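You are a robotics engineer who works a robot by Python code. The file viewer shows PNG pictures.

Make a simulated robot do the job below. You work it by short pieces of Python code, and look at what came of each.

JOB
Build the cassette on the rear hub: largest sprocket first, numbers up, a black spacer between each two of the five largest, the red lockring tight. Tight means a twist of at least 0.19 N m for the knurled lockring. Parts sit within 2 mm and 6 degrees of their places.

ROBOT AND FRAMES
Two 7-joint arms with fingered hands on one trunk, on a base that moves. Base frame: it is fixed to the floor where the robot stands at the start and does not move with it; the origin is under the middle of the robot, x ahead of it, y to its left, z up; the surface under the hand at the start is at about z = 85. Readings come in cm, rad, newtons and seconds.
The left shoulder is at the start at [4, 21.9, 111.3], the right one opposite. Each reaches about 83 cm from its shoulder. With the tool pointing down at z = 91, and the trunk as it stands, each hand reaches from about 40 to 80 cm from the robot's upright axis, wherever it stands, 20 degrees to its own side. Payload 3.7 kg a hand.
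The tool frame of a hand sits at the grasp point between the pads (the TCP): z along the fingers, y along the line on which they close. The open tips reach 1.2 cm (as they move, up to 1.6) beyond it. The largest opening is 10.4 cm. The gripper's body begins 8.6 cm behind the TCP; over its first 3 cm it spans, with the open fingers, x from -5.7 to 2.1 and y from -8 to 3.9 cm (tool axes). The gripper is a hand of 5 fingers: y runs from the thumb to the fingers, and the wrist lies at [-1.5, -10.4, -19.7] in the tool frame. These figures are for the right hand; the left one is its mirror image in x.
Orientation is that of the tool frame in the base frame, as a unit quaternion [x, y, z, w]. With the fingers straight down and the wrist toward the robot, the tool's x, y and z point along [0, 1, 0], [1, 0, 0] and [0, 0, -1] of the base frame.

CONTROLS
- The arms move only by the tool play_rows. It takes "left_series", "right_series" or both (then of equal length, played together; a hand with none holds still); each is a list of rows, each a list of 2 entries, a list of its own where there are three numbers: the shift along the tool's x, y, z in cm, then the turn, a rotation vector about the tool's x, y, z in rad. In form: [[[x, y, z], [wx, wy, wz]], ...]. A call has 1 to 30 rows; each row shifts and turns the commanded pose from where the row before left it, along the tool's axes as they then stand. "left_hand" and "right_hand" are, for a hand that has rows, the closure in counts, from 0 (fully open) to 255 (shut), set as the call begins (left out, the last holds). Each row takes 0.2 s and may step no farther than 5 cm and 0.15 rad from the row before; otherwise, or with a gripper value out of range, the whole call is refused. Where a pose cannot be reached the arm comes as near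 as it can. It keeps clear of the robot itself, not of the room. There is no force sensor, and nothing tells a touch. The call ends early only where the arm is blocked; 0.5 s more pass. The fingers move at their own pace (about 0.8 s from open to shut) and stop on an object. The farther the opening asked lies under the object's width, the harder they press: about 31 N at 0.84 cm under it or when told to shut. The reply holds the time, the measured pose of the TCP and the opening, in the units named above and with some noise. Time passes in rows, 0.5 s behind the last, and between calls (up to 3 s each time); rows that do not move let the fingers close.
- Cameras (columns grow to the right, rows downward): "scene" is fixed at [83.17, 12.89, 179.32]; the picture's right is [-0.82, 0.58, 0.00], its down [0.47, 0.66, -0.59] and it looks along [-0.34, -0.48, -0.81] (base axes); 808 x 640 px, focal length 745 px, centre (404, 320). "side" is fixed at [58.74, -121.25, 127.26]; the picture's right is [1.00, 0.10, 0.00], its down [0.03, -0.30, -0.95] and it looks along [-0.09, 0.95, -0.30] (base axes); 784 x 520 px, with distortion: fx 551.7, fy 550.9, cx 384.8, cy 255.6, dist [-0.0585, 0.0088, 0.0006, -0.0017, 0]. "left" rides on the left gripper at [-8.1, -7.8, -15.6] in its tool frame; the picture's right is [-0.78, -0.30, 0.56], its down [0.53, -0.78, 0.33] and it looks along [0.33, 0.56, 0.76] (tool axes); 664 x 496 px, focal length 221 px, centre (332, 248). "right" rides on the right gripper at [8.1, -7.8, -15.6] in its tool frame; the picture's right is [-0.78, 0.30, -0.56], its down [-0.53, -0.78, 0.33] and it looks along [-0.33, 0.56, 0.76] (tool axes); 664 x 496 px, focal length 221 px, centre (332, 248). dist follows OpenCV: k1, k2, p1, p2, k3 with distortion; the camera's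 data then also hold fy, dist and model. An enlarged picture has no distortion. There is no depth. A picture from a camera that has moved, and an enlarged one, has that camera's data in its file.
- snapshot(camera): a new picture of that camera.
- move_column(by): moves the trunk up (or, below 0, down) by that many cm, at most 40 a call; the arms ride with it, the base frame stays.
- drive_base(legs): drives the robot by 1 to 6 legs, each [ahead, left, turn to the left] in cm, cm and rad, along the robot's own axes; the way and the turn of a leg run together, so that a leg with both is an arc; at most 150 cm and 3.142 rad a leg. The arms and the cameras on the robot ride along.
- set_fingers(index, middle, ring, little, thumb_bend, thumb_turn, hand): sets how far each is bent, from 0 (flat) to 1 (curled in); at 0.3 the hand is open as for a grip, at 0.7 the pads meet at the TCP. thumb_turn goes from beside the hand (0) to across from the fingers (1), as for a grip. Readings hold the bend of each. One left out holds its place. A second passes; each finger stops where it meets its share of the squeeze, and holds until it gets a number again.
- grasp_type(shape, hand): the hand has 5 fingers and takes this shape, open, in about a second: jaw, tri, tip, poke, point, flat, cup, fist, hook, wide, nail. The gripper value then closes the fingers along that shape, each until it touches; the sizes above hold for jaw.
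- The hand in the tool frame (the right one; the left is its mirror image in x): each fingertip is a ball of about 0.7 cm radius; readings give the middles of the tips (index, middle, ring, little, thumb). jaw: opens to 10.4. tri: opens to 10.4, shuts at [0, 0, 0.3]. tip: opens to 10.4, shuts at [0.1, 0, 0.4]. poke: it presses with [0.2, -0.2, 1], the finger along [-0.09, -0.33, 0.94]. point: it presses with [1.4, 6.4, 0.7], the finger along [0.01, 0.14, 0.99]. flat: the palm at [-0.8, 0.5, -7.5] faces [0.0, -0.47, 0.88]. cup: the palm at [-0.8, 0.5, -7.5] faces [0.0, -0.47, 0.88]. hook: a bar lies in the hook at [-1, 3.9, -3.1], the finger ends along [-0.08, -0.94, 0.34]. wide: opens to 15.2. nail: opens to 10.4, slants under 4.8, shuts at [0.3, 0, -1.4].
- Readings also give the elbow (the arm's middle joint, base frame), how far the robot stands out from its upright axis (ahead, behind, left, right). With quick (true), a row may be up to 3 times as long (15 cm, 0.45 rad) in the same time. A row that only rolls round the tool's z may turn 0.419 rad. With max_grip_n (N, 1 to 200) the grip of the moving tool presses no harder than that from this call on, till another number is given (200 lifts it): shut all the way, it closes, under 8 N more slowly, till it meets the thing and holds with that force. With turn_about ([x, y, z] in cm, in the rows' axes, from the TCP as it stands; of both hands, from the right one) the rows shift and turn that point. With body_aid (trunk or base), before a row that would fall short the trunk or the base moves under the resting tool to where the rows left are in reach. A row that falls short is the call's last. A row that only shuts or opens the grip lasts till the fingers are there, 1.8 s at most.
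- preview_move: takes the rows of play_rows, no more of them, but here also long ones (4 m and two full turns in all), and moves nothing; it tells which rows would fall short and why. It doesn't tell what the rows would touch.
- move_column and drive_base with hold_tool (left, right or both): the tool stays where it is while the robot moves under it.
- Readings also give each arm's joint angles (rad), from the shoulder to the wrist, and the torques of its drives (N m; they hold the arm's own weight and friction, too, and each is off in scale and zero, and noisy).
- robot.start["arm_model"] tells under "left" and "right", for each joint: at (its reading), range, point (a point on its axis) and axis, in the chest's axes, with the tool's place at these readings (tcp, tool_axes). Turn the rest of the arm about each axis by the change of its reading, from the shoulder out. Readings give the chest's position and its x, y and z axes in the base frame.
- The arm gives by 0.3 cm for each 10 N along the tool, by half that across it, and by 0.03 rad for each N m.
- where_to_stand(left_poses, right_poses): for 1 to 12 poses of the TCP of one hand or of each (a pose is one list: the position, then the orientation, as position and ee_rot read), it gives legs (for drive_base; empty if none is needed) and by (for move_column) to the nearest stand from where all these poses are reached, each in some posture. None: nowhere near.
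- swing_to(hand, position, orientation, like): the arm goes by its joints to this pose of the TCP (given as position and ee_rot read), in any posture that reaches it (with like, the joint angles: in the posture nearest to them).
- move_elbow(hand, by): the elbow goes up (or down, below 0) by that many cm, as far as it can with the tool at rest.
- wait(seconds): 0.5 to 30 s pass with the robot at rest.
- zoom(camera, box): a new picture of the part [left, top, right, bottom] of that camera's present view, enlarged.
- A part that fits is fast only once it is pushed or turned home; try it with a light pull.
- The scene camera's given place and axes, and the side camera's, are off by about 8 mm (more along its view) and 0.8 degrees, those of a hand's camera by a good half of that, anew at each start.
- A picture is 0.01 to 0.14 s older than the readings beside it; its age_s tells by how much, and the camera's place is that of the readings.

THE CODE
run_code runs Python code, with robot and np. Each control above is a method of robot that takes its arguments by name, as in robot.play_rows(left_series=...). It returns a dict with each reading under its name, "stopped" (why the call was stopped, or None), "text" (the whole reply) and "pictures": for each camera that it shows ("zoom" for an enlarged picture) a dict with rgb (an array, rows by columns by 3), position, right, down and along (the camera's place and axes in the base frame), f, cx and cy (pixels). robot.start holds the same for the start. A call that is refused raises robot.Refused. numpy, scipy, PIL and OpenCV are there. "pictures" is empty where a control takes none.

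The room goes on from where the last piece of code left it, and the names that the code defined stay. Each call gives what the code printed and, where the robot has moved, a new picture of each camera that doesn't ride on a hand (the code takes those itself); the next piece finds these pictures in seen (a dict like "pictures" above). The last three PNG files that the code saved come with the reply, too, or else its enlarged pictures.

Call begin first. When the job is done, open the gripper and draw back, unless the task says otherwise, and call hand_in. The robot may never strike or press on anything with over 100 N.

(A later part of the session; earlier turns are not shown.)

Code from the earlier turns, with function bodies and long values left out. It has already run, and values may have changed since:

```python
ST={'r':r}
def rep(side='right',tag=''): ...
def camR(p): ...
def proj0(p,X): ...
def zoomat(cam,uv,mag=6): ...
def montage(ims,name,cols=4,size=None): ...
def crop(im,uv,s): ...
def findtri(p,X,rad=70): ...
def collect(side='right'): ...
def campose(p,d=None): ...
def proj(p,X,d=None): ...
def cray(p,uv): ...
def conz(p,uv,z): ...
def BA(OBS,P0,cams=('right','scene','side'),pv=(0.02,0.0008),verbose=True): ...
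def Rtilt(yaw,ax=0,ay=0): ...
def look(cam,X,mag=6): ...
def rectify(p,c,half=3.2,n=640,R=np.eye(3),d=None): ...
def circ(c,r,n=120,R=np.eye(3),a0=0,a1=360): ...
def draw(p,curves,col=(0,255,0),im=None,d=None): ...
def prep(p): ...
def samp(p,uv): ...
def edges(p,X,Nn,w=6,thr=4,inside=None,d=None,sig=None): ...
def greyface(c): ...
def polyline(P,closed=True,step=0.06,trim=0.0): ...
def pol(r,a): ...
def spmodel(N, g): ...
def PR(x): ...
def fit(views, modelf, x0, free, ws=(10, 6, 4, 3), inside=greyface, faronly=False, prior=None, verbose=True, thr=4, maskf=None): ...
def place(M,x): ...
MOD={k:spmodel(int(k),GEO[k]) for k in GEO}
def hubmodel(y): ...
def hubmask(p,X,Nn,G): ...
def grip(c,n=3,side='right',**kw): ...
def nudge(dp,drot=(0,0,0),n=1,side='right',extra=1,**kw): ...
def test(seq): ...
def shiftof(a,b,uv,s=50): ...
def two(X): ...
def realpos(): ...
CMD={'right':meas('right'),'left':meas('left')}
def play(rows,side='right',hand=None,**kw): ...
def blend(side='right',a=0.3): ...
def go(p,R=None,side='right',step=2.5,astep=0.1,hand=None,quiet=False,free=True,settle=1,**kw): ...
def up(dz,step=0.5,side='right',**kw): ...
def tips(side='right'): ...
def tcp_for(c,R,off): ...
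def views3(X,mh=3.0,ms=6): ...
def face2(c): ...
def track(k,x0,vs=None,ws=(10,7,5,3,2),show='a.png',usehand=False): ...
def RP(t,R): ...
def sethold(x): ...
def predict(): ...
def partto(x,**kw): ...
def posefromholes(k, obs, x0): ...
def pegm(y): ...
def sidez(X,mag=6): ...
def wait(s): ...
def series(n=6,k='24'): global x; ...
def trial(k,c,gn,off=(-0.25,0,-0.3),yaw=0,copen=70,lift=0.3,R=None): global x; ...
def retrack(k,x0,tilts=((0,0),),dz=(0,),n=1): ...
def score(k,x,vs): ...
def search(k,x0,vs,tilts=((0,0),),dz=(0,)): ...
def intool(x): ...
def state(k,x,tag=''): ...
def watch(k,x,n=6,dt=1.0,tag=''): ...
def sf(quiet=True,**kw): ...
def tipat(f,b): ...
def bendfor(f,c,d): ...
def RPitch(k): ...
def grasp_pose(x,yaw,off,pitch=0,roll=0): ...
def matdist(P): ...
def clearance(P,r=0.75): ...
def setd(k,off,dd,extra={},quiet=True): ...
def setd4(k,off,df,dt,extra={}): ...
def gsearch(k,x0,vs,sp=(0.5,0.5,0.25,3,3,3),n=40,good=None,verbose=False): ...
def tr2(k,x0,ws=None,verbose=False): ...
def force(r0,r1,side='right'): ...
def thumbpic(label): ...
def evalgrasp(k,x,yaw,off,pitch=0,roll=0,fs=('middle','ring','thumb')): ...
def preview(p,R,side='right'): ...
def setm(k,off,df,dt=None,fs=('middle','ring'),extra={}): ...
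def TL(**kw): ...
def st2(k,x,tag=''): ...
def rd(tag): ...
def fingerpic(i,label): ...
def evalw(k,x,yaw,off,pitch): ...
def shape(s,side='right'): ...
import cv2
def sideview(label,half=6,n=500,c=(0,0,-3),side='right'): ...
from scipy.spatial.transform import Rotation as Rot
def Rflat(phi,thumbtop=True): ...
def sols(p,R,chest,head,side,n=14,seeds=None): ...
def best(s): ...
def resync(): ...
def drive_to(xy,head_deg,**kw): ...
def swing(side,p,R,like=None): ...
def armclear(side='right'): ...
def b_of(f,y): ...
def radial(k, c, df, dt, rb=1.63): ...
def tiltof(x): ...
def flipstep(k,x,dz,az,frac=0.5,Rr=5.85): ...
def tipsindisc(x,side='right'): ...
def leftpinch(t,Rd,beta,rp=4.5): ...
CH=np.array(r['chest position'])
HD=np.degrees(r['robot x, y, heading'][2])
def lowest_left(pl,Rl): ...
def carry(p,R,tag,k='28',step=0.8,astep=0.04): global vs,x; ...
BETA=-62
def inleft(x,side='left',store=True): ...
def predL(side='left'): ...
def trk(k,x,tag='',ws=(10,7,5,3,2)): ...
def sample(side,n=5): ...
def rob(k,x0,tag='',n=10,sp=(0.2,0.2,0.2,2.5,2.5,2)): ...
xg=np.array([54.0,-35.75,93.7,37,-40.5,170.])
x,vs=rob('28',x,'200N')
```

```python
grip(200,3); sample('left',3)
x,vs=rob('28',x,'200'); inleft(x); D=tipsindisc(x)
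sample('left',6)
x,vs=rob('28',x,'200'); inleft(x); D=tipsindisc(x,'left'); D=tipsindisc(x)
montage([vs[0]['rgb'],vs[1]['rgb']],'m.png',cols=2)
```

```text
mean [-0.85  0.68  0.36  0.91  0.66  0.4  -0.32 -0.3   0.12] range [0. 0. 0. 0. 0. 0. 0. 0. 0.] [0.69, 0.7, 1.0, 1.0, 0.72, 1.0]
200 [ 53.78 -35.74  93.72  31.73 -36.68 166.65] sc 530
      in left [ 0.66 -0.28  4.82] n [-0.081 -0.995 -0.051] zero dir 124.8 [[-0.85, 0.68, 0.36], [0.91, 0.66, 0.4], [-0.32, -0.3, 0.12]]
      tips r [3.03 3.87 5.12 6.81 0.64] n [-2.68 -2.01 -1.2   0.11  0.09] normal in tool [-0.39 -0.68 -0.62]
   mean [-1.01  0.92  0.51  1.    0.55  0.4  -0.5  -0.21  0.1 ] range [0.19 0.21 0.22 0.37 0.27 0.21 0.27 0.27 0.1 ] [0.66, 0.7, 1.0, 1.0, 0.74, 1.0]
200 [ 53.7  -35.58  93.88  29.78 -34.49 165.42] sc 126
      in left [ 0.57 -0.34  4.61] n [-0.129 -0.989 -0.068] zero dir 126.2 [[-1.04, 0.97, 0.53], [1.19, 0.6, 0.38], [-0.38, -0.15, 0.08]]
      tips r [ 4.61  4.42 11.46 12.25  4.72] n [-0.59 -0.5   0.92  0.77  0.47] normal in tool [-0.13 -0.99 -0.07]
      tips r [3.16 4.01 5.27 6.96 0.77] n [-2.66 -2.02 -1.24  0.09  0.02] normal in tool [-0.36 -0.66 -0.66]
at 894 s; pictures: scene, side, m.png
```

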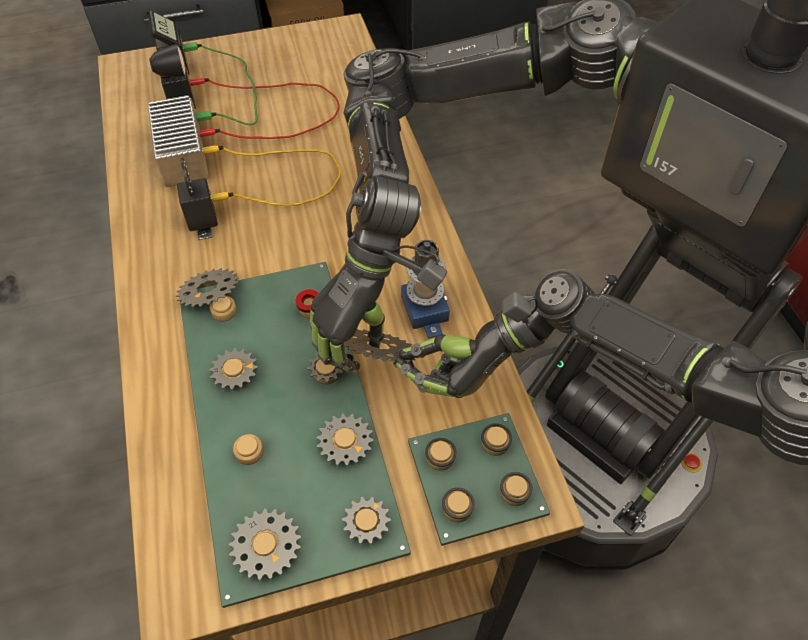

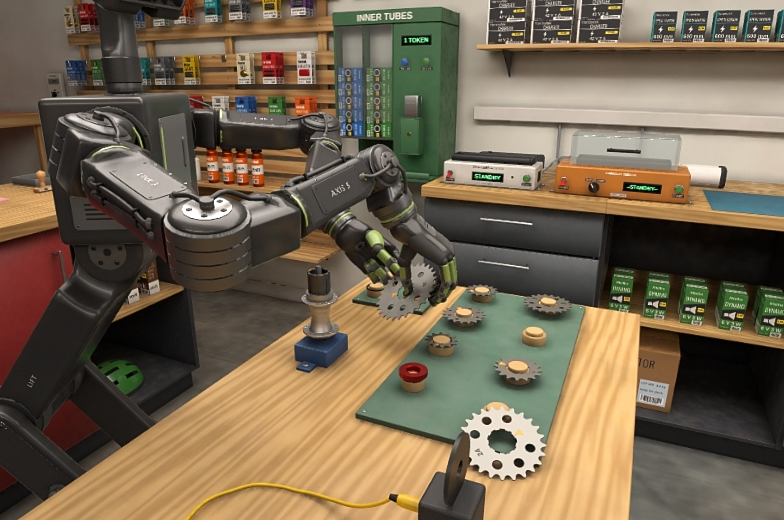

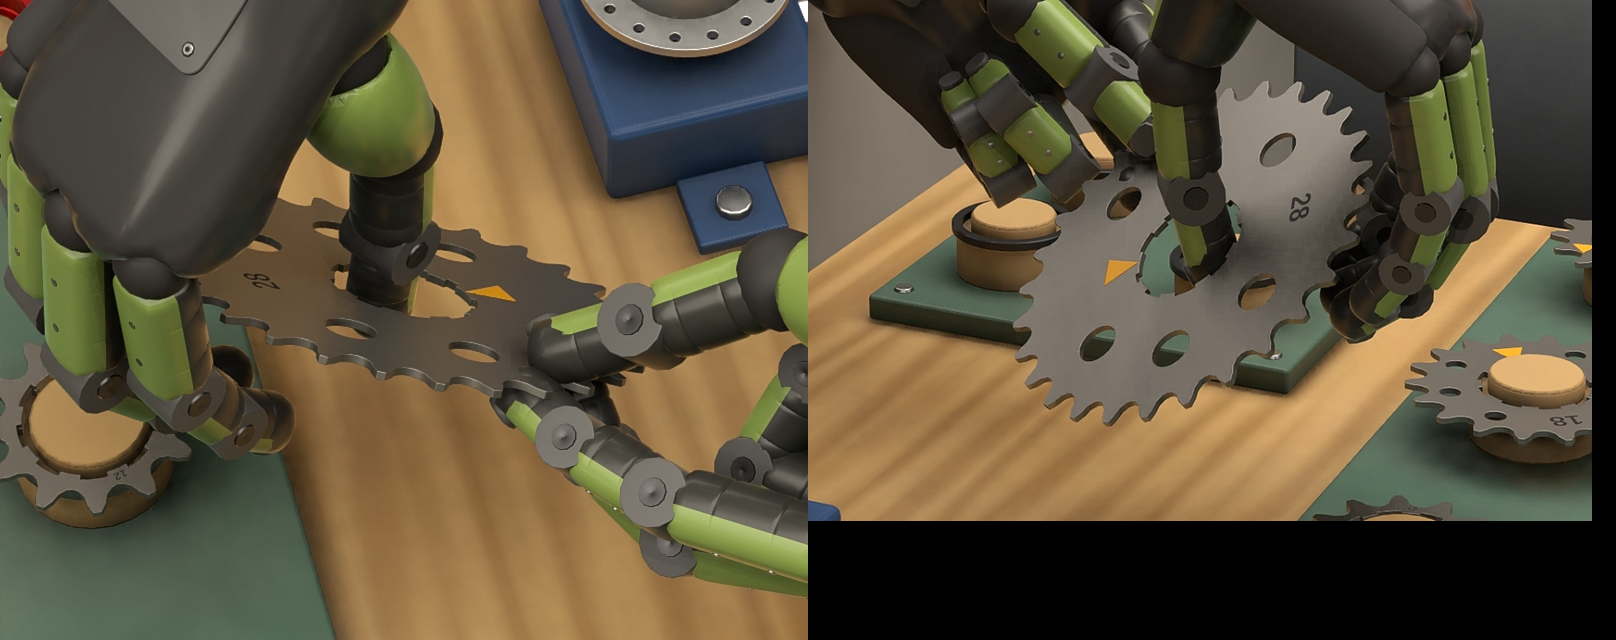

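```python
grip(222,2)
ST['r']=robot.set_fingers(hand='left',index=.70,middle=.69,thumb_bend=.69)
grip(255,4,max_grip_n=8)
grip(200,4,side='left'); wait(1)
x,vs=rob('28',np.array([54.25,-35.55,94.0,36.5,-39.7,172.]),'back',n=20,sp=(.25,.25,.25,3,3,4)); D=tipsindisc(x); D=tipsindisc(x,'left'); print(ST['r']['right_width'],ST['r']['right_fingertips'])
r=ST['r'];qr=np.array(r['right_joint angles']);ql=np.array(r['left_joint angles'])
t,Rd=PR(x); n=Rd[:,2]; ax=np.cross(n,[0,0,1.]); ax/=np.linalg.norm(ax)
pr,Rr2=CMD['right']; pl,Rl=leftpinch(t,Rd,BETA,4.5)
for ang in (25,35,45):
  for dy in (0,15,30):
    Q=Rot.from_euler('z',dy,degrees=True).as_matrix()@Rot.from_rotvec(ax*np.radians(ang)).as_matrix(); t2=t+np.array([-1,1,2.])
    a=sols(t2+Q@(pr-t),Q@Rr2,CH,HD,'right',n=0,seeds=[qr]); b=sols(t2+Q@(pl-t),Q@Rl,CH,HD,'left',n=0,seeds=[ql])
    print(ang,dy,'R',best(a),np.round(a[0][1],2) if a else '','L',best(b),np.round(b[0][1],2) if b else '',round(lowest_left(t2+Q@(pl-t),Q@Rl),1))
montage([vs[0]['rgb'],vs[1]['rgb']],'m.png',cols=2)
```

```text
back [ 54.27 -34.96  94.39  32.39 -44.19 169.53] sc 103
      tips r [1.88 3.35 4.69 6.43 1.89] n [-1.86 -1.14 -0.29  0.55 -0.61] normal in tool [-0.39 -0.76 -0.52]
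      tips r [ 3.9   4.2   9.97 10.96  3.54] n [-1.33 -1.36  1.71  2.01  2.3 ] normal in tool [ 0.05 -1.   -0.08]
0.59 [[0.61, 0.73, 0.36], [-1.13, 0.76, 0.23], [-2.75, 0.58, 0.05], [-4.31, 1.15, -1.23], [-0.09, -0.39, 0.11]]
25 0 R 0.22 [ 1.39  0.57 -1.26  1.44  1.19 -1.79  0.89] L 0.61 [ 1.6   0.36 -1.88  1.79 -2.25  0.54  0.18] 91.9
25 15 R 0.28 [ 1.41  0.57 -1.29  1.45  1.2  -1.73  0.66] L 0.33 [ 1.46  0.31 -1.73  1.91 -2.53  0.96  0.53] 91.9
25 30 R 0.34 [ 1.42  0.56 -1.3   1.46  1.23 -1.67  0.42] L 0.21 [ 1.38  0.16 -1.67  1.93 -2.65  1.32  0.76] 91.9
35 0 R 0.11 [ 1.43  0.46 -1.31  1.25  1.23 -1.89  0.8 ] L 0.62 [ 1.64  0.36 -1.95  1.73 -1.95  0.39  0.05] 91.3
35 15 R 0.17 [ 1.45  0.45 -1.35  1.27  1.22 -1.84  0.59] L 0.43 [ 1.43  0.35 -1.71  1.89 -2.43  0.82  0.53] 91.3
35 30 R 0.22 [ 1.45  0.45 -1.37  1.32  1.21 -1.79  0.38] L 0.23 [ 1.33  0.22 -1.63  1.94 -2.63  1.19  0.81] 91.3
45 0 R 0.03 [ 1.46  0.34 -1.39  1.02  1.26 -1.98  0.69] L 0.58 [ 1.65  0.36 -1.98  1.67 -1.46  0.3  -0.29] 90.9
45 15 R 0.07 [ 1.47  0.33 -1.41  1.07  1.22 -1.94  0.5 ] L 0.55 [ 1.41  0.39 -1.69  1.85 -2.31  0.68  0.52] 90.9
45 30 R 0.12 [ 1.48  0.34 -1.44  1.16  1.2  -1.89  0.32] L 0.25 [ 1.28  0.28 -1.59  1.94 -2.61  1.06  0.86] 90.9
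at 900 s; pictures: scene, side, m.png
```

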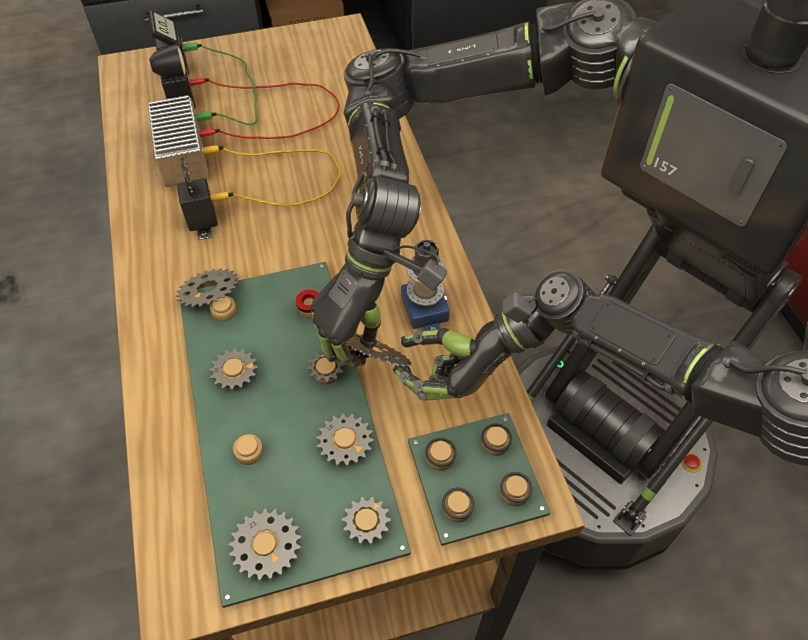

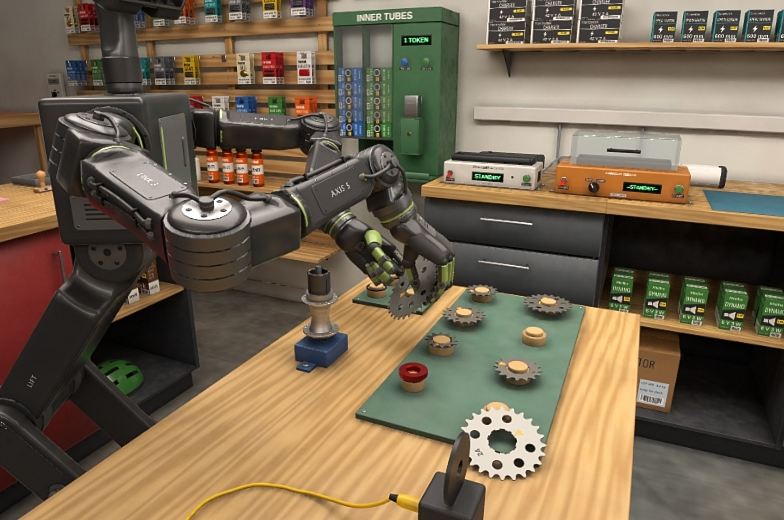

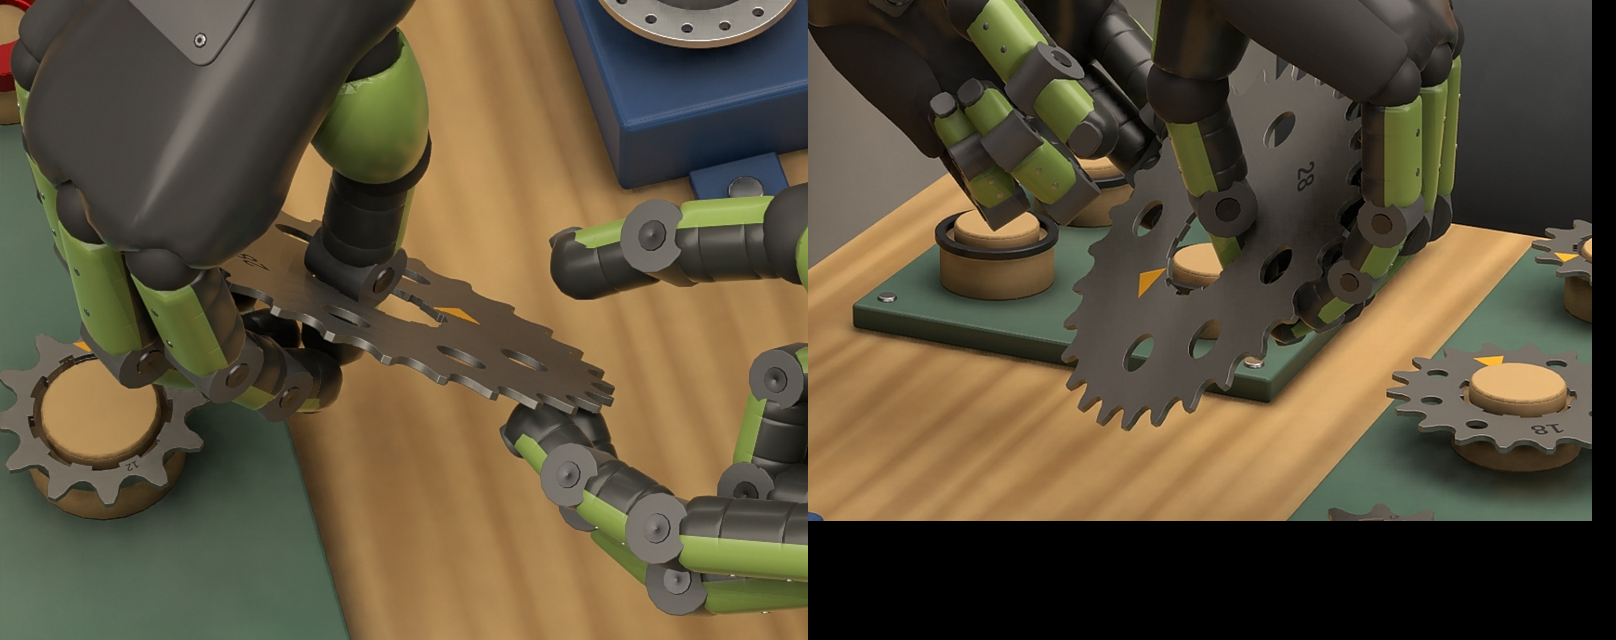

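```python
t,Rd=PR(np.array([54.3,-35.4,94.2,36.5,-39.7,172.]))
bestx=None
for dyaw in (-14,-22):
  for dt in (0,6):
    n=Rd[:,2]; ax=np.cross(n,[0,0,1.]); ax/=np.linalg.norm(ax)
    Q=Rot.from_euler('z',dyaw,degrees=True).as_matrix()@Rot.from_rotvec(ax*np.radians(dt)).as_matrix()
    xg=RP(t,Q@Rd)
    b=gsearch('28',xg,vs,sp=(.3,.3,.3,3,3,4),n=14); xx=[a for a in b if np.size(a)==6][0] if isinstance(b,tuple) else b
    s=score('28',xx,vs); print(np.round(xx,2),s)
    if bestx is None or s>bestx[0]: bestx=(s,np.array(xx))
x=bestx[1]; D=tipsindisc(x); D=tipsindisc(x,'left'); print(tiltof(x))
def overlay(k,x,vs,name='m.png'):
    t,Rd=PR(x); P=np.array(MOD[k][0])@Rd.T+t; ims=[]
    for v in vs:
        im=v['rgb'].copy()
        for u in proj(v,P): cv2.circle(im,(int(round(u[0])),int(round(u[1]))),1,(0,255,0),-1)
        u=proj(v,t+Rd@np.array([2.3*np.cos(.087),2.3*np.sin(.087),0]))[0]; cv2.circle(im,(int(u[0]),int(u[1])),4,(255,0,0),-1)
        ims.append(im)
    montage(ims,name,cols=2)
overlay('28',x,vs)
```

```text
[ 54.66 -35.29  94.63  24.82 -46.64 162.58] 136
[ 54.64 -34.94  94.36  20.84 -44.05 155.04] 195
[ 54.53 -34.93  94.27  24.19 -50.99 152.92] 144
[ 54.39 -35.72  94.38  19.98 -46.9  149.24] 136
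      tips r [1.45 2.98 4.44 6.27 1.62] n [-1.78 -1.35 -0.75 -0.11 -0.6 ] normal in tool [-0.22 -0.78 -0.59]
      tips r [ 4.16  4.52  9.79 10.78  3.25] n [-0.34 -0.45  3.41  3.74  3.14] normal in tool [-0.02 -0.97 -0.25]
(np.float64(48.73037003332592), np.float64(25.32208981134965))
at 900 s; pictures: m.png
```

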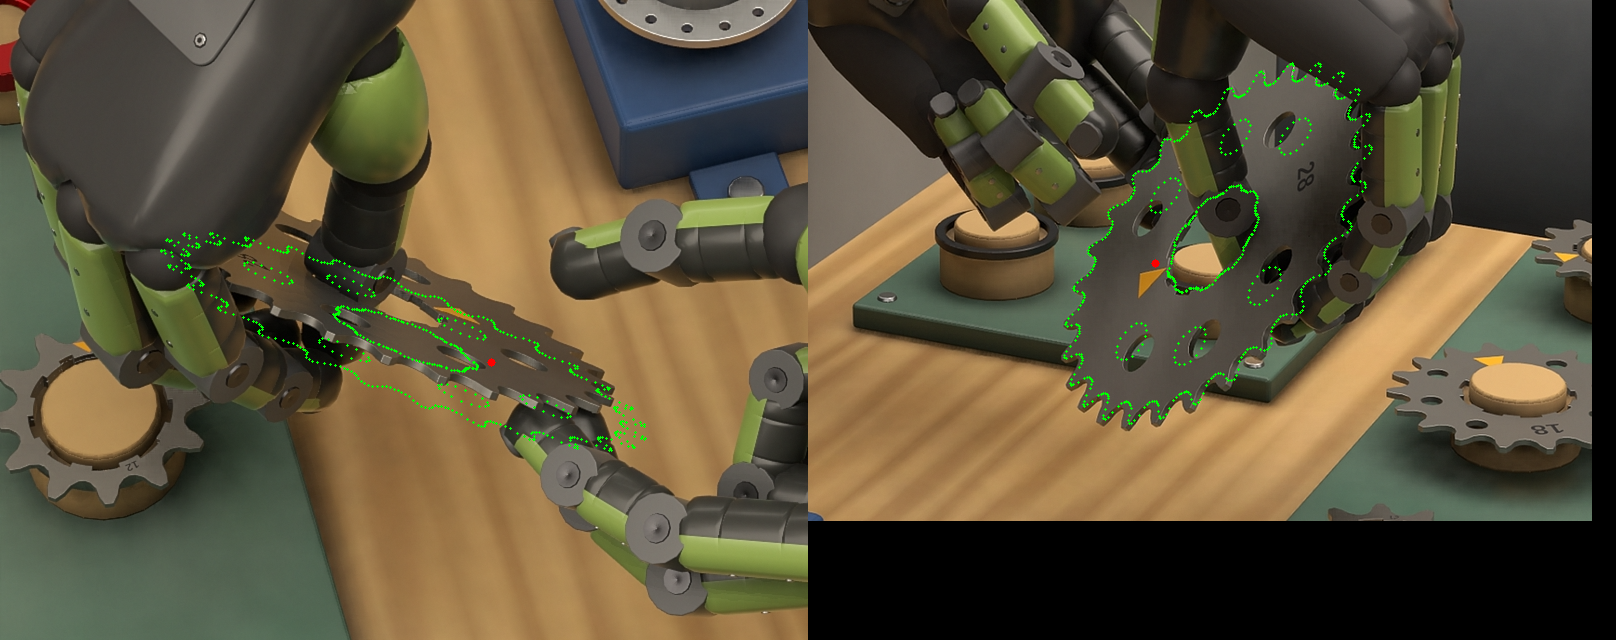

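```python
from scipy.optimize import least_squares
def manual(obs,vs,x0):
    # obs: list of (view index, r, beta, u, v)
    def res(x):
        t,Rd=PR(x); o=[]
        for i,r_,b,u,v in obs:
            o+=list(proj(vs[i],t+Rd@np.array([r_*np.cos(np.radians(b)),r_*np.sin(np.radians(b)),-0.05]))[0]-[u,v])
        return o
    s=least_squares(res,x0); print('resid',np.round(np.abs(s.fun).max(),1)); return s.x
obs=[(1,3.68,-40,343,213),(1,3.68,50,331,352),(1,3.68,95,396,340),(1,3.68,140,469,266),(1,3.68,-130,472,129),(0,3.68,-40,522,360),(0,3.68,-85,461,356),(0,3.68,-130,349,316),(0,2.3,5,457,315)]
xm=manual(obs,vs,x); print(xm)
b=gsearch('28',xm,vs,sp=(.08,.08,.08,1,1,1),n=8); x=np.array([a for a in b if np.size(a)==6][0] if isinstance(b,tuple) else b); print(x,score('28',x,vs))
D=tipsindisc(x); D=tipsindisc(x,'left'); print(tiltof(x)); inleft(x,'right')
overlay('28',x,vs)
```

```text
resid 4.0
[ 54.584 -36.047  94.788  20.993 -45.202 165.453]
[ 54.6   -35.785  94.621  20.354 -44.986 166.045] 439
      tips r [0.81 2.21 3.68 5.52 0.86] n [-2.26 -1.85 -1.27 -0.66 -1.09] normal in tool [-0.21 -0.79 -0.57]
      tips r [ 4.91  5.27 10.48 11.45  3.96] n [-0.77 -0.84  3.09  3.44  2.71] normal in tool [-0.01 -0.97 -0.26]
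(np.float64(49.37599389147277), np.float64(24.34444037610755))
      in right [ 0.44 -1.67 -0.42] n [-0.212 -0.793 -0.571] zero dir 24.9 [[0.61, 0.73, 0.36], [-1.13, 0.76, 0.23], [-0.09, -0.39, 0.11]]
at 900 s; pictures: m.png
```

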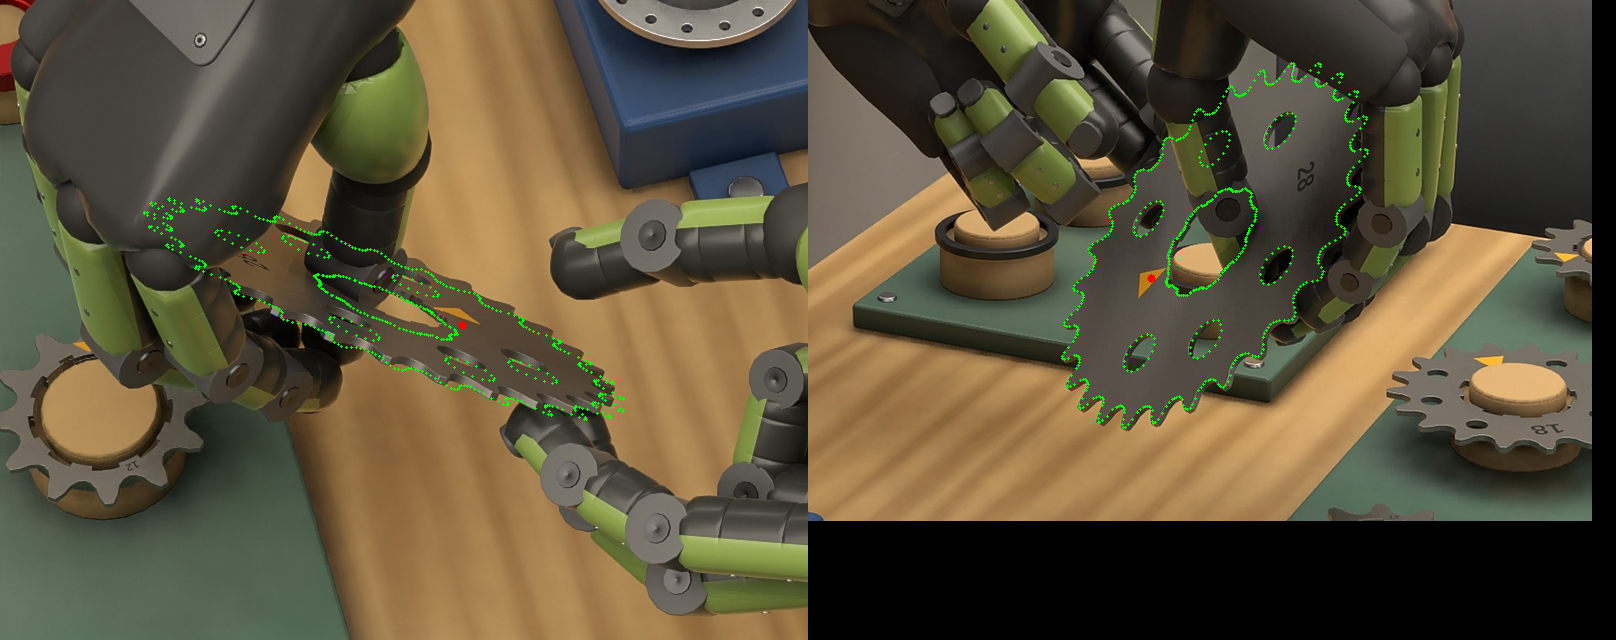

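```python
x=xm.copy(); t,Rd=PR(x)
BETA=-63; pl,Rl=leftpinch(t,Rd,BETA,4.45)
print(pl,CMD['left'][0],lowest_left(pl,Rl),ST['r']['left_fingertips'], sols(pl,Rl,CH,HD,'left',n=0,seeds=[ql])[0][:2])
pr,Rr2=CMD['right']; print('cams',np.linalg.norm(pl+Rl@[-8.1,-7.8,-15.6]-pr-Rr2@[8.1,-7.8,-15.6]),np.round(Rl.T@(pr+Rr2@[8.1,-7.8,-15.6]-pl),1))
go(pl-1.0*Rl[:,1],Rl,side='left',step=0.3,astep=0.03)
def sfl(**kw):
    ST['r']=robot.set_fingers(hand='left',**kw); r=ST['r']; print('   sfl',np.array(r['left_fingertips'])[[0,1,4]].tolist(),r['left_bend'])
sfl(index=.61,middle=.61,thumb_bend=.65)
go(pl-0.55*Rl[:,1],Rl,side='left',step=0.15,hand=None,quiet=True)
sfl(index=.655,middle=.655,thumb_bend=.66)
go(pl,Rl,side='left',step=0.2,quiet=True)
sfl(index=.70,middle=.695,thumb_bend=.70)
vs=[look('scene',x[:3]),look('side',x[:3])]
overlay('28',x,vs)
```

```text
[ 53.278 -31.486  95.521] [ 52.06  -31.499  95.414] 89.96798283457613 [[-0.79, 1.77, 0.42], [0.81, 1.88, 0.25], [2.44, -0.65, -5.55], [3.59, -0.84, -6.25], [-0.11, -1.85, 0.45]] (np.float64(0.10308396414687016), array([ 1.5  ,  0.299, -1.9  ,  1.73 , -2.759,  0.557,  0.248]))
cams 11.464263781092496 [ -9.8 -11.6  -4.9]
go left [ 52.585 -31.808  96.166] yaw 24.9 err [-0.08 -0.    0.11] [-0.13 -0.05 -0.07] q [ 1.48  0.31 -1.88  1.76 -2.78  0.58  0.25]
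   sfl [[-0.96, 1.63, 0.25], [0.79, 1.53, 0.52], [-0.08, -1.4, 0.26]] [0.63, 0.63, 0.95, 0.96, 0.64, 1.0]
   sfl [[-0.55, 1.5, 0.42], [1.15, 2.02, 0.32], [-0.11, -1.26, 0.29]] [0.64, 0.61, 0.95, 0.96, 0.65, 1.0]
   sfl [[-0.65, 1.34, 0.53], [1.02, 0.55, 0.5], [0.04, -0.6, 0.33]] [0.64, 0.7, 0.95, 0.96, 0.7, 1.0]
at 910 s; pictures: scene, side, m.png
```

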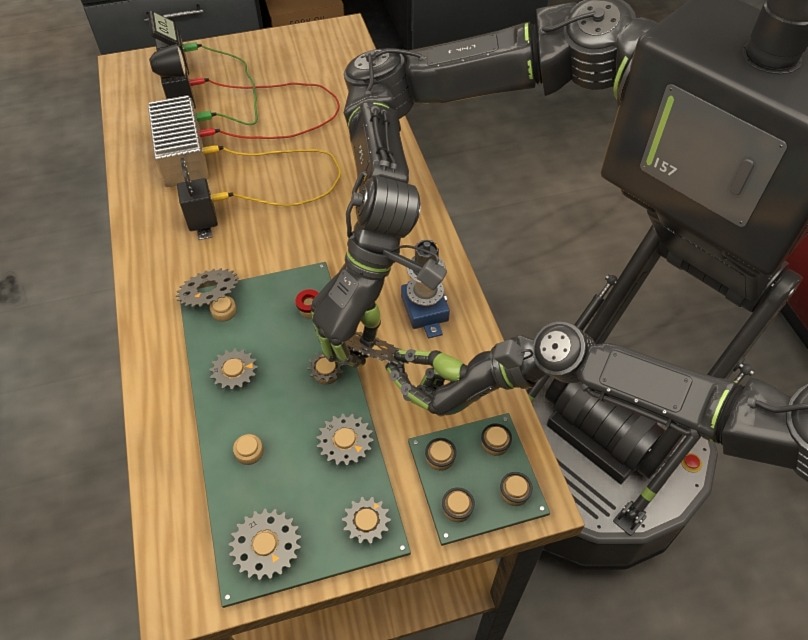

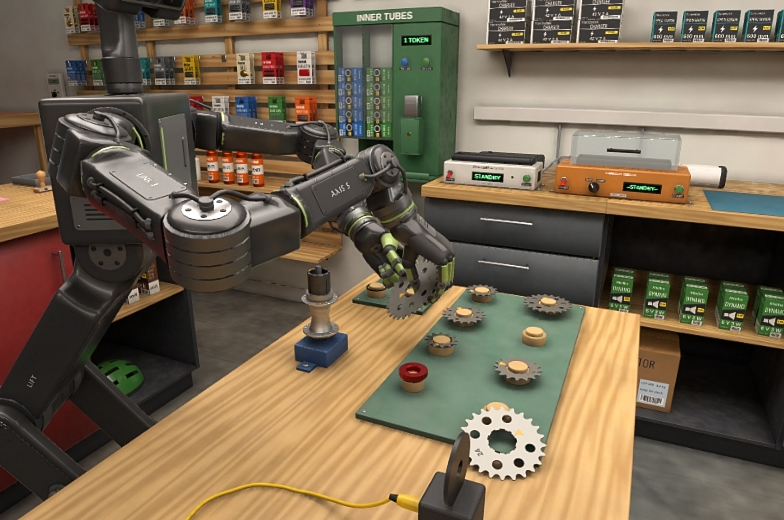

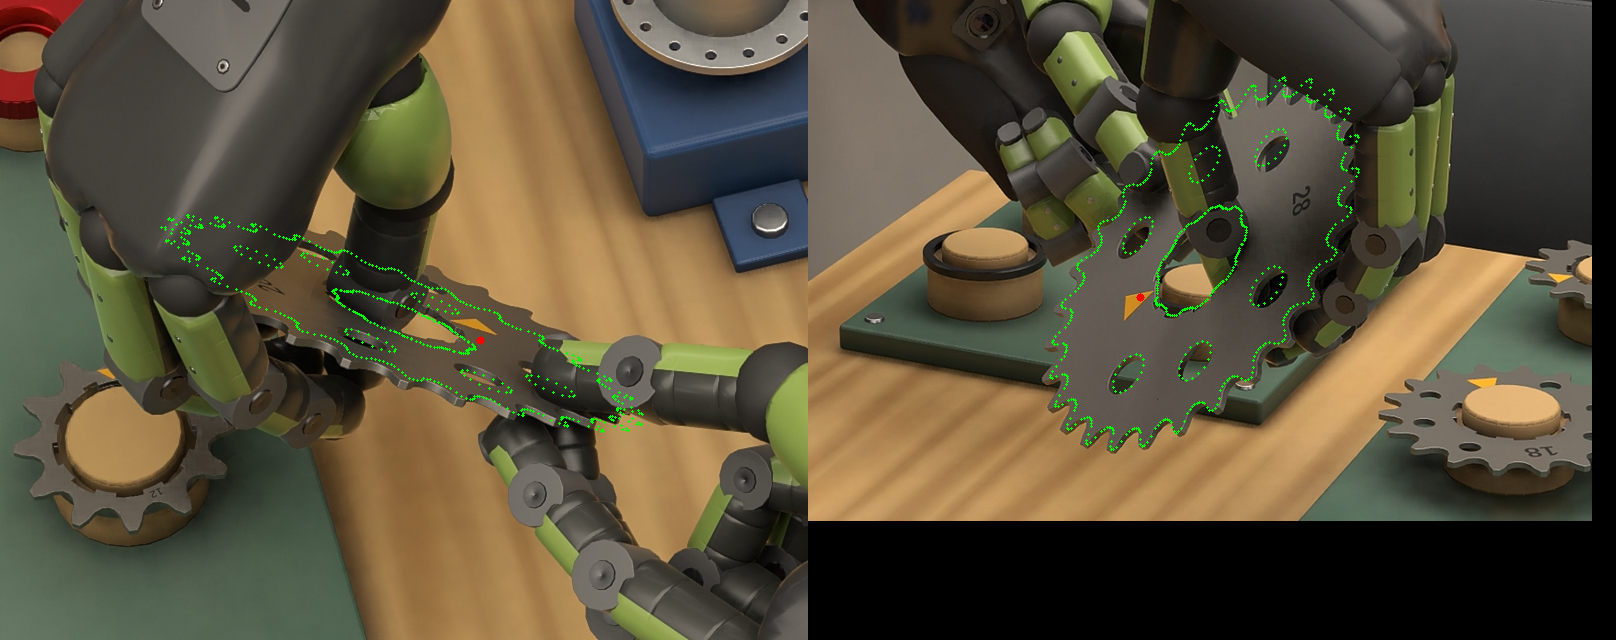

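```python
sample('left',2)
sfl(index=.705); sample('left',3)
x,vs=rob('28',x+np.array([0,0,0,-2,2,0]),'pinch',n=14,sp=(.15,.15,.15,2,2,2)); inleft(x); D=tipsindisc(x,'left'); D=tipsindisc(x)
overlay('28',x,vs)
```

```text
mean [-0.69  1.41  0.52  1.05  0.61  0.5   0.04 -0.6   0.33] range [0. 0. 0. 0. 0. 0. 0. 0. 0.] [0.63, 0.7, 0.95, 0.96, 0.71, 1.0]
   sfl [[-0.59, 0.73, 0.54], [1.04, 0.59, 0.39], [0.07, -0.78, 0.3]] [0.68, 0.7, 0.95, 0.96, 0.7, 1.0]
   mean [-0.68  0.75  0.42  1.04  0.59  0.39  0.01 -0.65  0.32] range [0. 0. 0. 0. 0. 0. 0. 0. 0.] [0.7, 0.7, 0.95, 0.96, 0.7, 1.0]
pinch [ 54.6  -36.36  94.81  20.44 -42.19 167.17] sc 460
      in left [ 0.02 -0.22  5.08] n [-0.053 -0.999  0.001] zero dir 115.6 [[-0.68, 0.75, 0.42], [1.04, 0.59, 0.39], [0.01, -0.65, 0.32]]
      tips r [ 4.7   4.75 10.87 11.85  4.74] n [-0.92 -0.85  0.3   0.42  0.44] normal in tool [-0.05 -1.    0.  ]
      tips r [0.73 1.74 3.18 5.06 0.31] n [-2.53 -2.11 -1.52 -0.94 -1.34] normal in tool [-0.21 -0.76 -0.61]
at 914 s; pictures: scene, side, m.png
```

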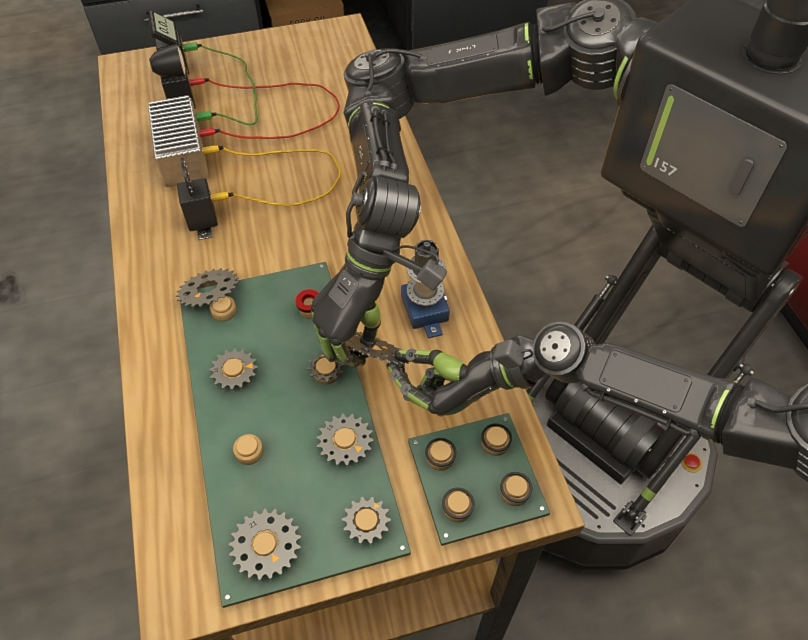

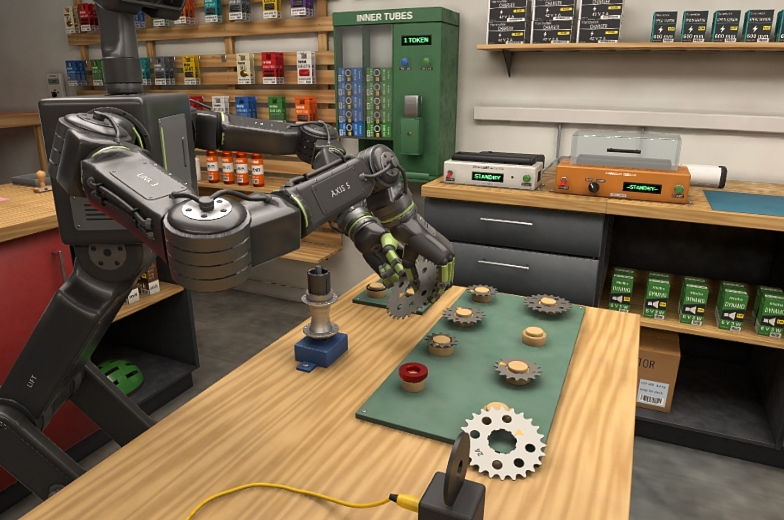

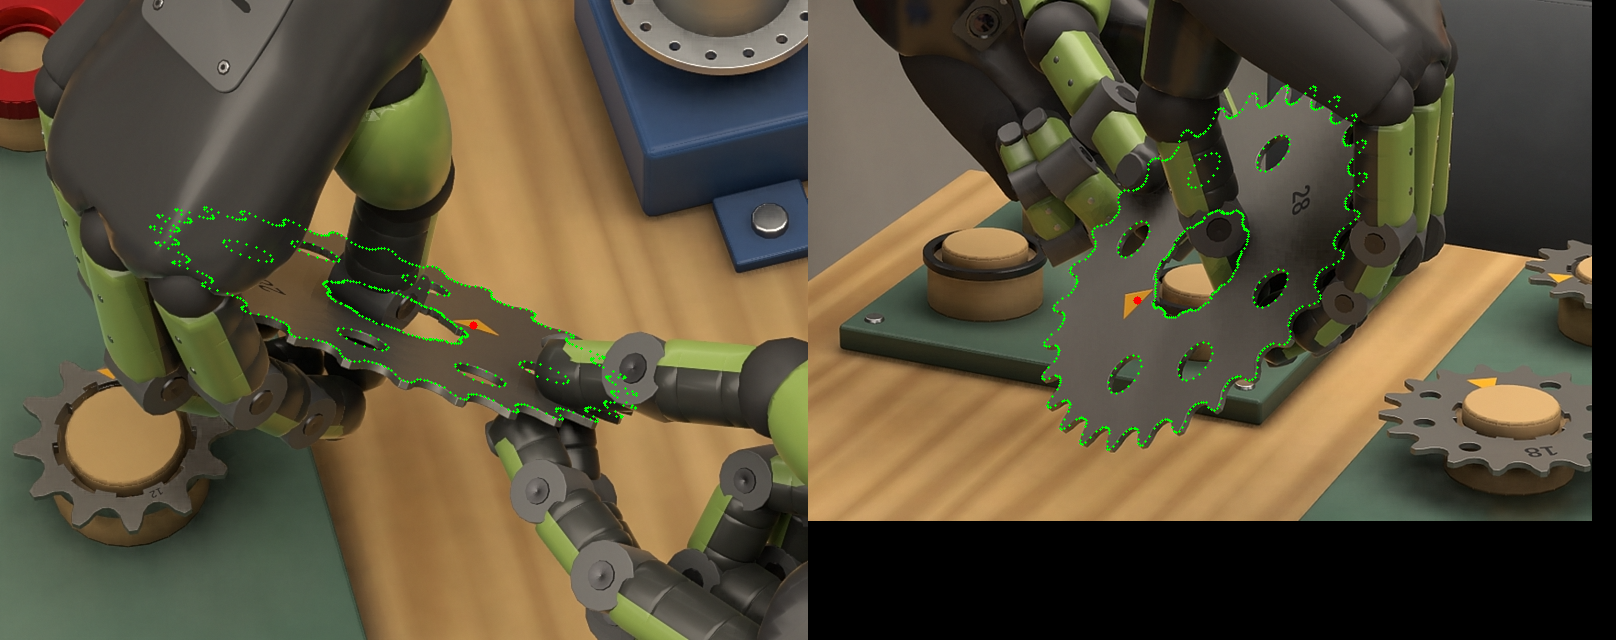

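```python
def go2(Q,c,d,n):
    # rotate both tools by Q about point c, then shift d, in n rows
    rv=Rot.from_matrix(Q).as_rotvec(); S={}
    for s in ('left','right'):
        p0,R0=CMD[s]; p,R=p0.copy(),R0.copy(); rows=[]
        for i in range(1,n+1):
            Qi=Rot.from_rotvec(rv*i/n).as_matrix(); pn=c+Qi@(p0-c)+d*i/n; Rn=Qi@R0
            rows.append([(R.T@(pn-p)).tolist(),Rot.from_matrix(R.T@Rn).as_rotvec().tolist()]); p,R=pn,Rn
        S[s]=(rows,p,R)
    pv=robot.preview_move(left_series=S['left'][0],right_series=S['right'][0]); print(pv['text'][:200])
    if 'every row is in reach' not in pv['text']: return False
    ST['r']=r=robot.play_rows(left_series=S['left'][0],right_series=S['right'][0])
    for s in S: CMD[s]=(S[s][1],S[s][2])
    print(r['stopped'],[np.round(np.array(r[s+'_position'])-CMD[s][0],2) for s in S],r['left_joint angles'],r['right_joint angles'])
    return True
t,Rd=PR(x); n=Rd[:,2]; ax=np.cross(n,[0,0,1.]); ax/=np.linalg.norm(ax)
Q=Rot.from_euler('z',8,degrees=True).as_matrix()@Rot.from_rotvec(ax*np.radians(30)).as_matrix()
if go2(Q,t,np.array([0,0,1.0]),20):
    x,vs=rob('28',predL(),'rot'); inleft(x); D=tipsindisc(x,'left'); D=tipsindisc(x); print(tiltof(x),lowest_left(*CMD['left']),armclear())
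overlay('28',x,vs)
```

```text
every row is in reach
left fingertips at the last pose, as now bent (base frame): [[53.8, -31.6, 95.5], [52.3, -32.1, 95.1], [48.4, -27.4, 96.2], [47.1, -27.1, 96.0], [52.6, -32.0, 96.6]]
right finger
None [array([0.08, 0.09, 0.1 ]), array([ 0.01, -0.08, -0.07])] [1.513, 0.321, -1.859, 1.684, -2.192, 0.436, 0.218] [1.365, 0.531, -1.255, 1.285, 1.234, -1.772, 0.663]
rot [ 54.51 -36.38  95.78  10.54 -13.39 174.34] sc 708
      in left [ 0.11 -0.22  5.07] n [-0.056 -0.998  0.023] zero dir 116.7 [[-0.64, 0.73, 0.38], [1.04, 0.59, 0.39], [-0.12, -0.83, 0.26]]
      tips r [ 4.82  4.77 10.91 11.87  4.89] n [-0.86 -0.81  0.2   0.31  0.66] normal in tool [-0.05 -1.    0.02]
      tips r [0.82 1.92 3.33 5.21 0.56] n [-2.61 -2.14 -1.52 -0.9  -1.53] normal in tool [-0.24 -0.76 -0.61]
(np.float64(17.03866409065512), np.float64(38.218883353307405)) 90.23262659455268 ([17.9, 15.2], [37.96, -55.66, 112.39])
at 919 s; pictures: scene, side, m.png
```

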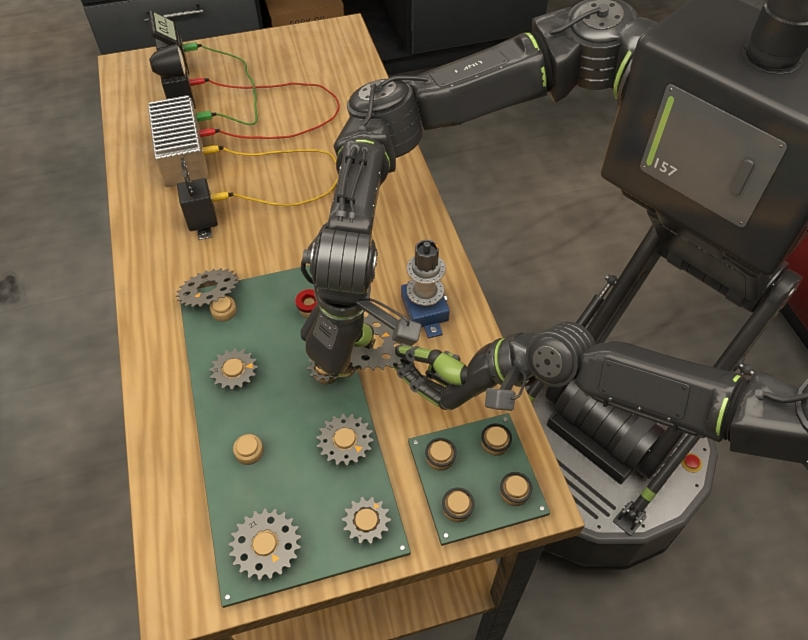

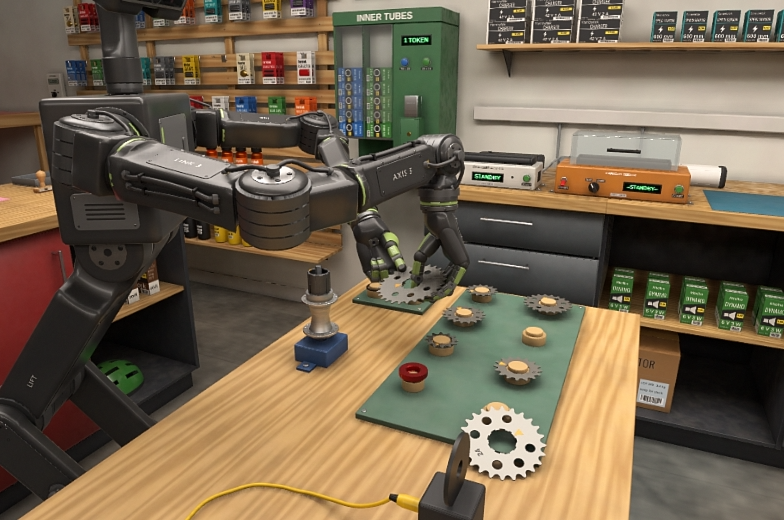

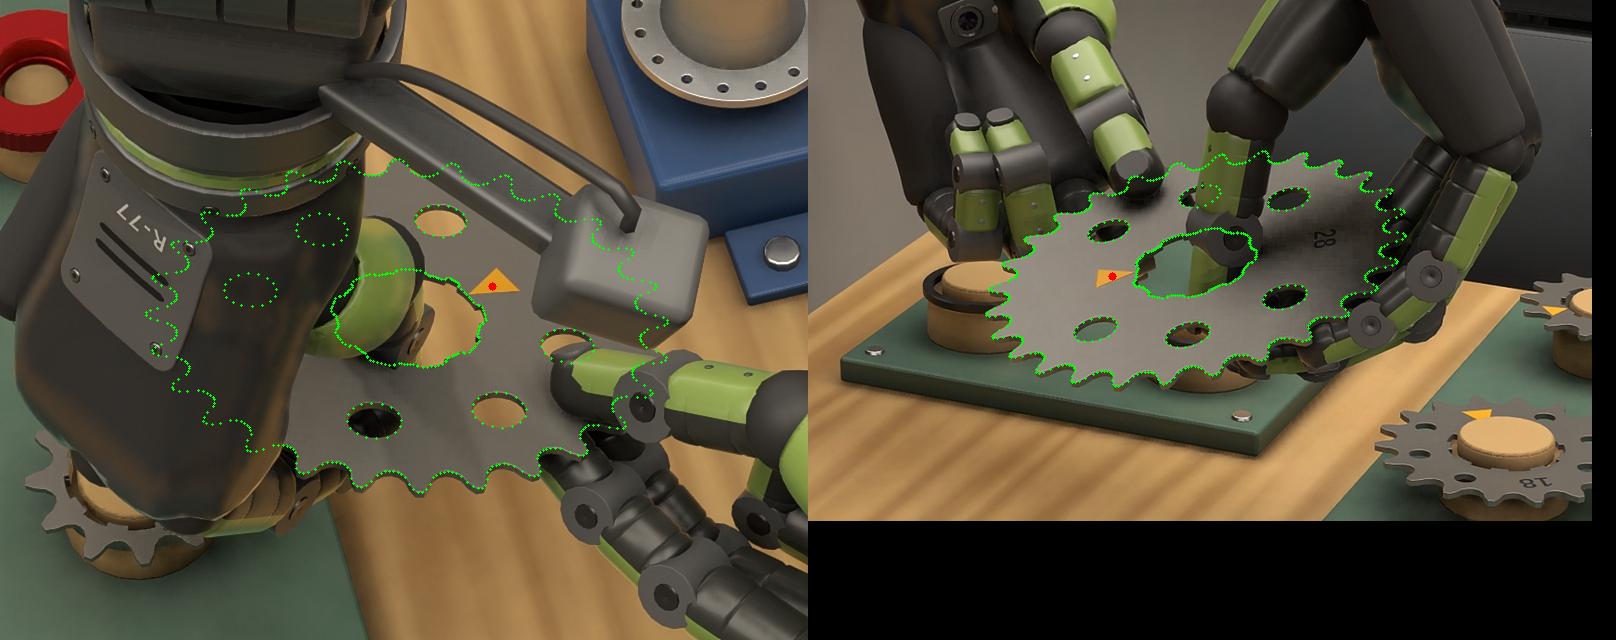

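```python
sfl(thumb_bend=.65)
p,R=CMD['left']; go(p+0.5*R[:,2],R,side='left',step=0.15,quiet=True)
x,vs=rob('28',x,'adv',n=4); inleft(x)
for b in (.70,.725):
    sfl(thumb_bend=b); sample('left',3); x,vs=rob('28',x,'th %.3f'%b,n=4); inleft(x); D=tipsindisc(x,'left')
overlay('28',x,vs)
```

```text
sfl [[-0.63, 0.61, 0.35], [1.0, 0.68, 0.48], [0.0, -1.42, 0.45]] [0.69, 0.69, 0.95, 0.96, 0.68, 1.0]
adv [ 54.61 -36.32  95.7   13.76 -17.44 174.41] sc 675
      in left [ 0.06 -0.08  4.59] n [ 0.031 -0.998  0.051] zero dir 116.8 [[-0.51, 0.71, 0.31], [1.0, 0.68, 0.48], [0.0, -1.42, 0.45]]
   sfl [[-0.55, 0.87, 0.58], [0.98, 0.8, 0.47], [-0.06, -0.78, 0.31]] [0.68, 0.69, 0.95, 0.96, 0.71, 1.0]
   mean [-0.64  0.8   0.39  0.98  0.8   0.47 -0.03 -0.82  0.3 ] range [0.09 0.32 0.1  0.   0.   0.   0.13 0.19 0.02] [0.68, 0.69, 0.95, 0.96, 0.7, 1.0]
th 0.700 [ 54.62 -36.29  95.73  10.77 -14.96 173.83] sc 685
      in left [ 0.03 -0.1   4.58] n [-0.028 -0.999  0.018] zero dir 117.1 [[-0.66, 0.96, 0.44], [0.98, 0.8, 0.47], [0.05, -0.75, 0.29]]
      tips r [ 4.29  4.28 10.51 11.5   4.4 ] n [-0.96 -0.85  0.44  0.59  0.72] normal in tool [-0.03 -1.    0.02]
   sfl [[-0.65, 0.76, 0.56], [0.99, 0.91, 0.58], [-0.07, -0.38, 0.19]] [0.68, 0.67, 0.95, 0.96, 0.71, 1.0]
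   mean [-0.65  0.76  0.56  0.99  0.91  0.58 -0.07 -0.38  0.19] range [0. 0. 0. 0. 0. 0. 0. 0. 0.] [0.68, 0.67, 0.95, 0.96, 0.71, 1.0]
th 0.725 [ 54.64 -36.29  95.6   12.16 -18.77 173.45] sc 694
      in left [0.05 0.03 4.59] n [ 0.042 -0.999  0.017] zero dir 117.4 [[-0.65, 0.76, 0.56], [0.99, 0.91, 0.58], [-0.07, -0.38, 0.19]]
      tips r [ 4.19  4.21 10.52 11.5   4.52] n [-0.69 -0.76  0.74  0.97  0.47] normal in tool [ 0.04 -1.    0.02]
at 927 s; pictures: scene, side, m.png
```

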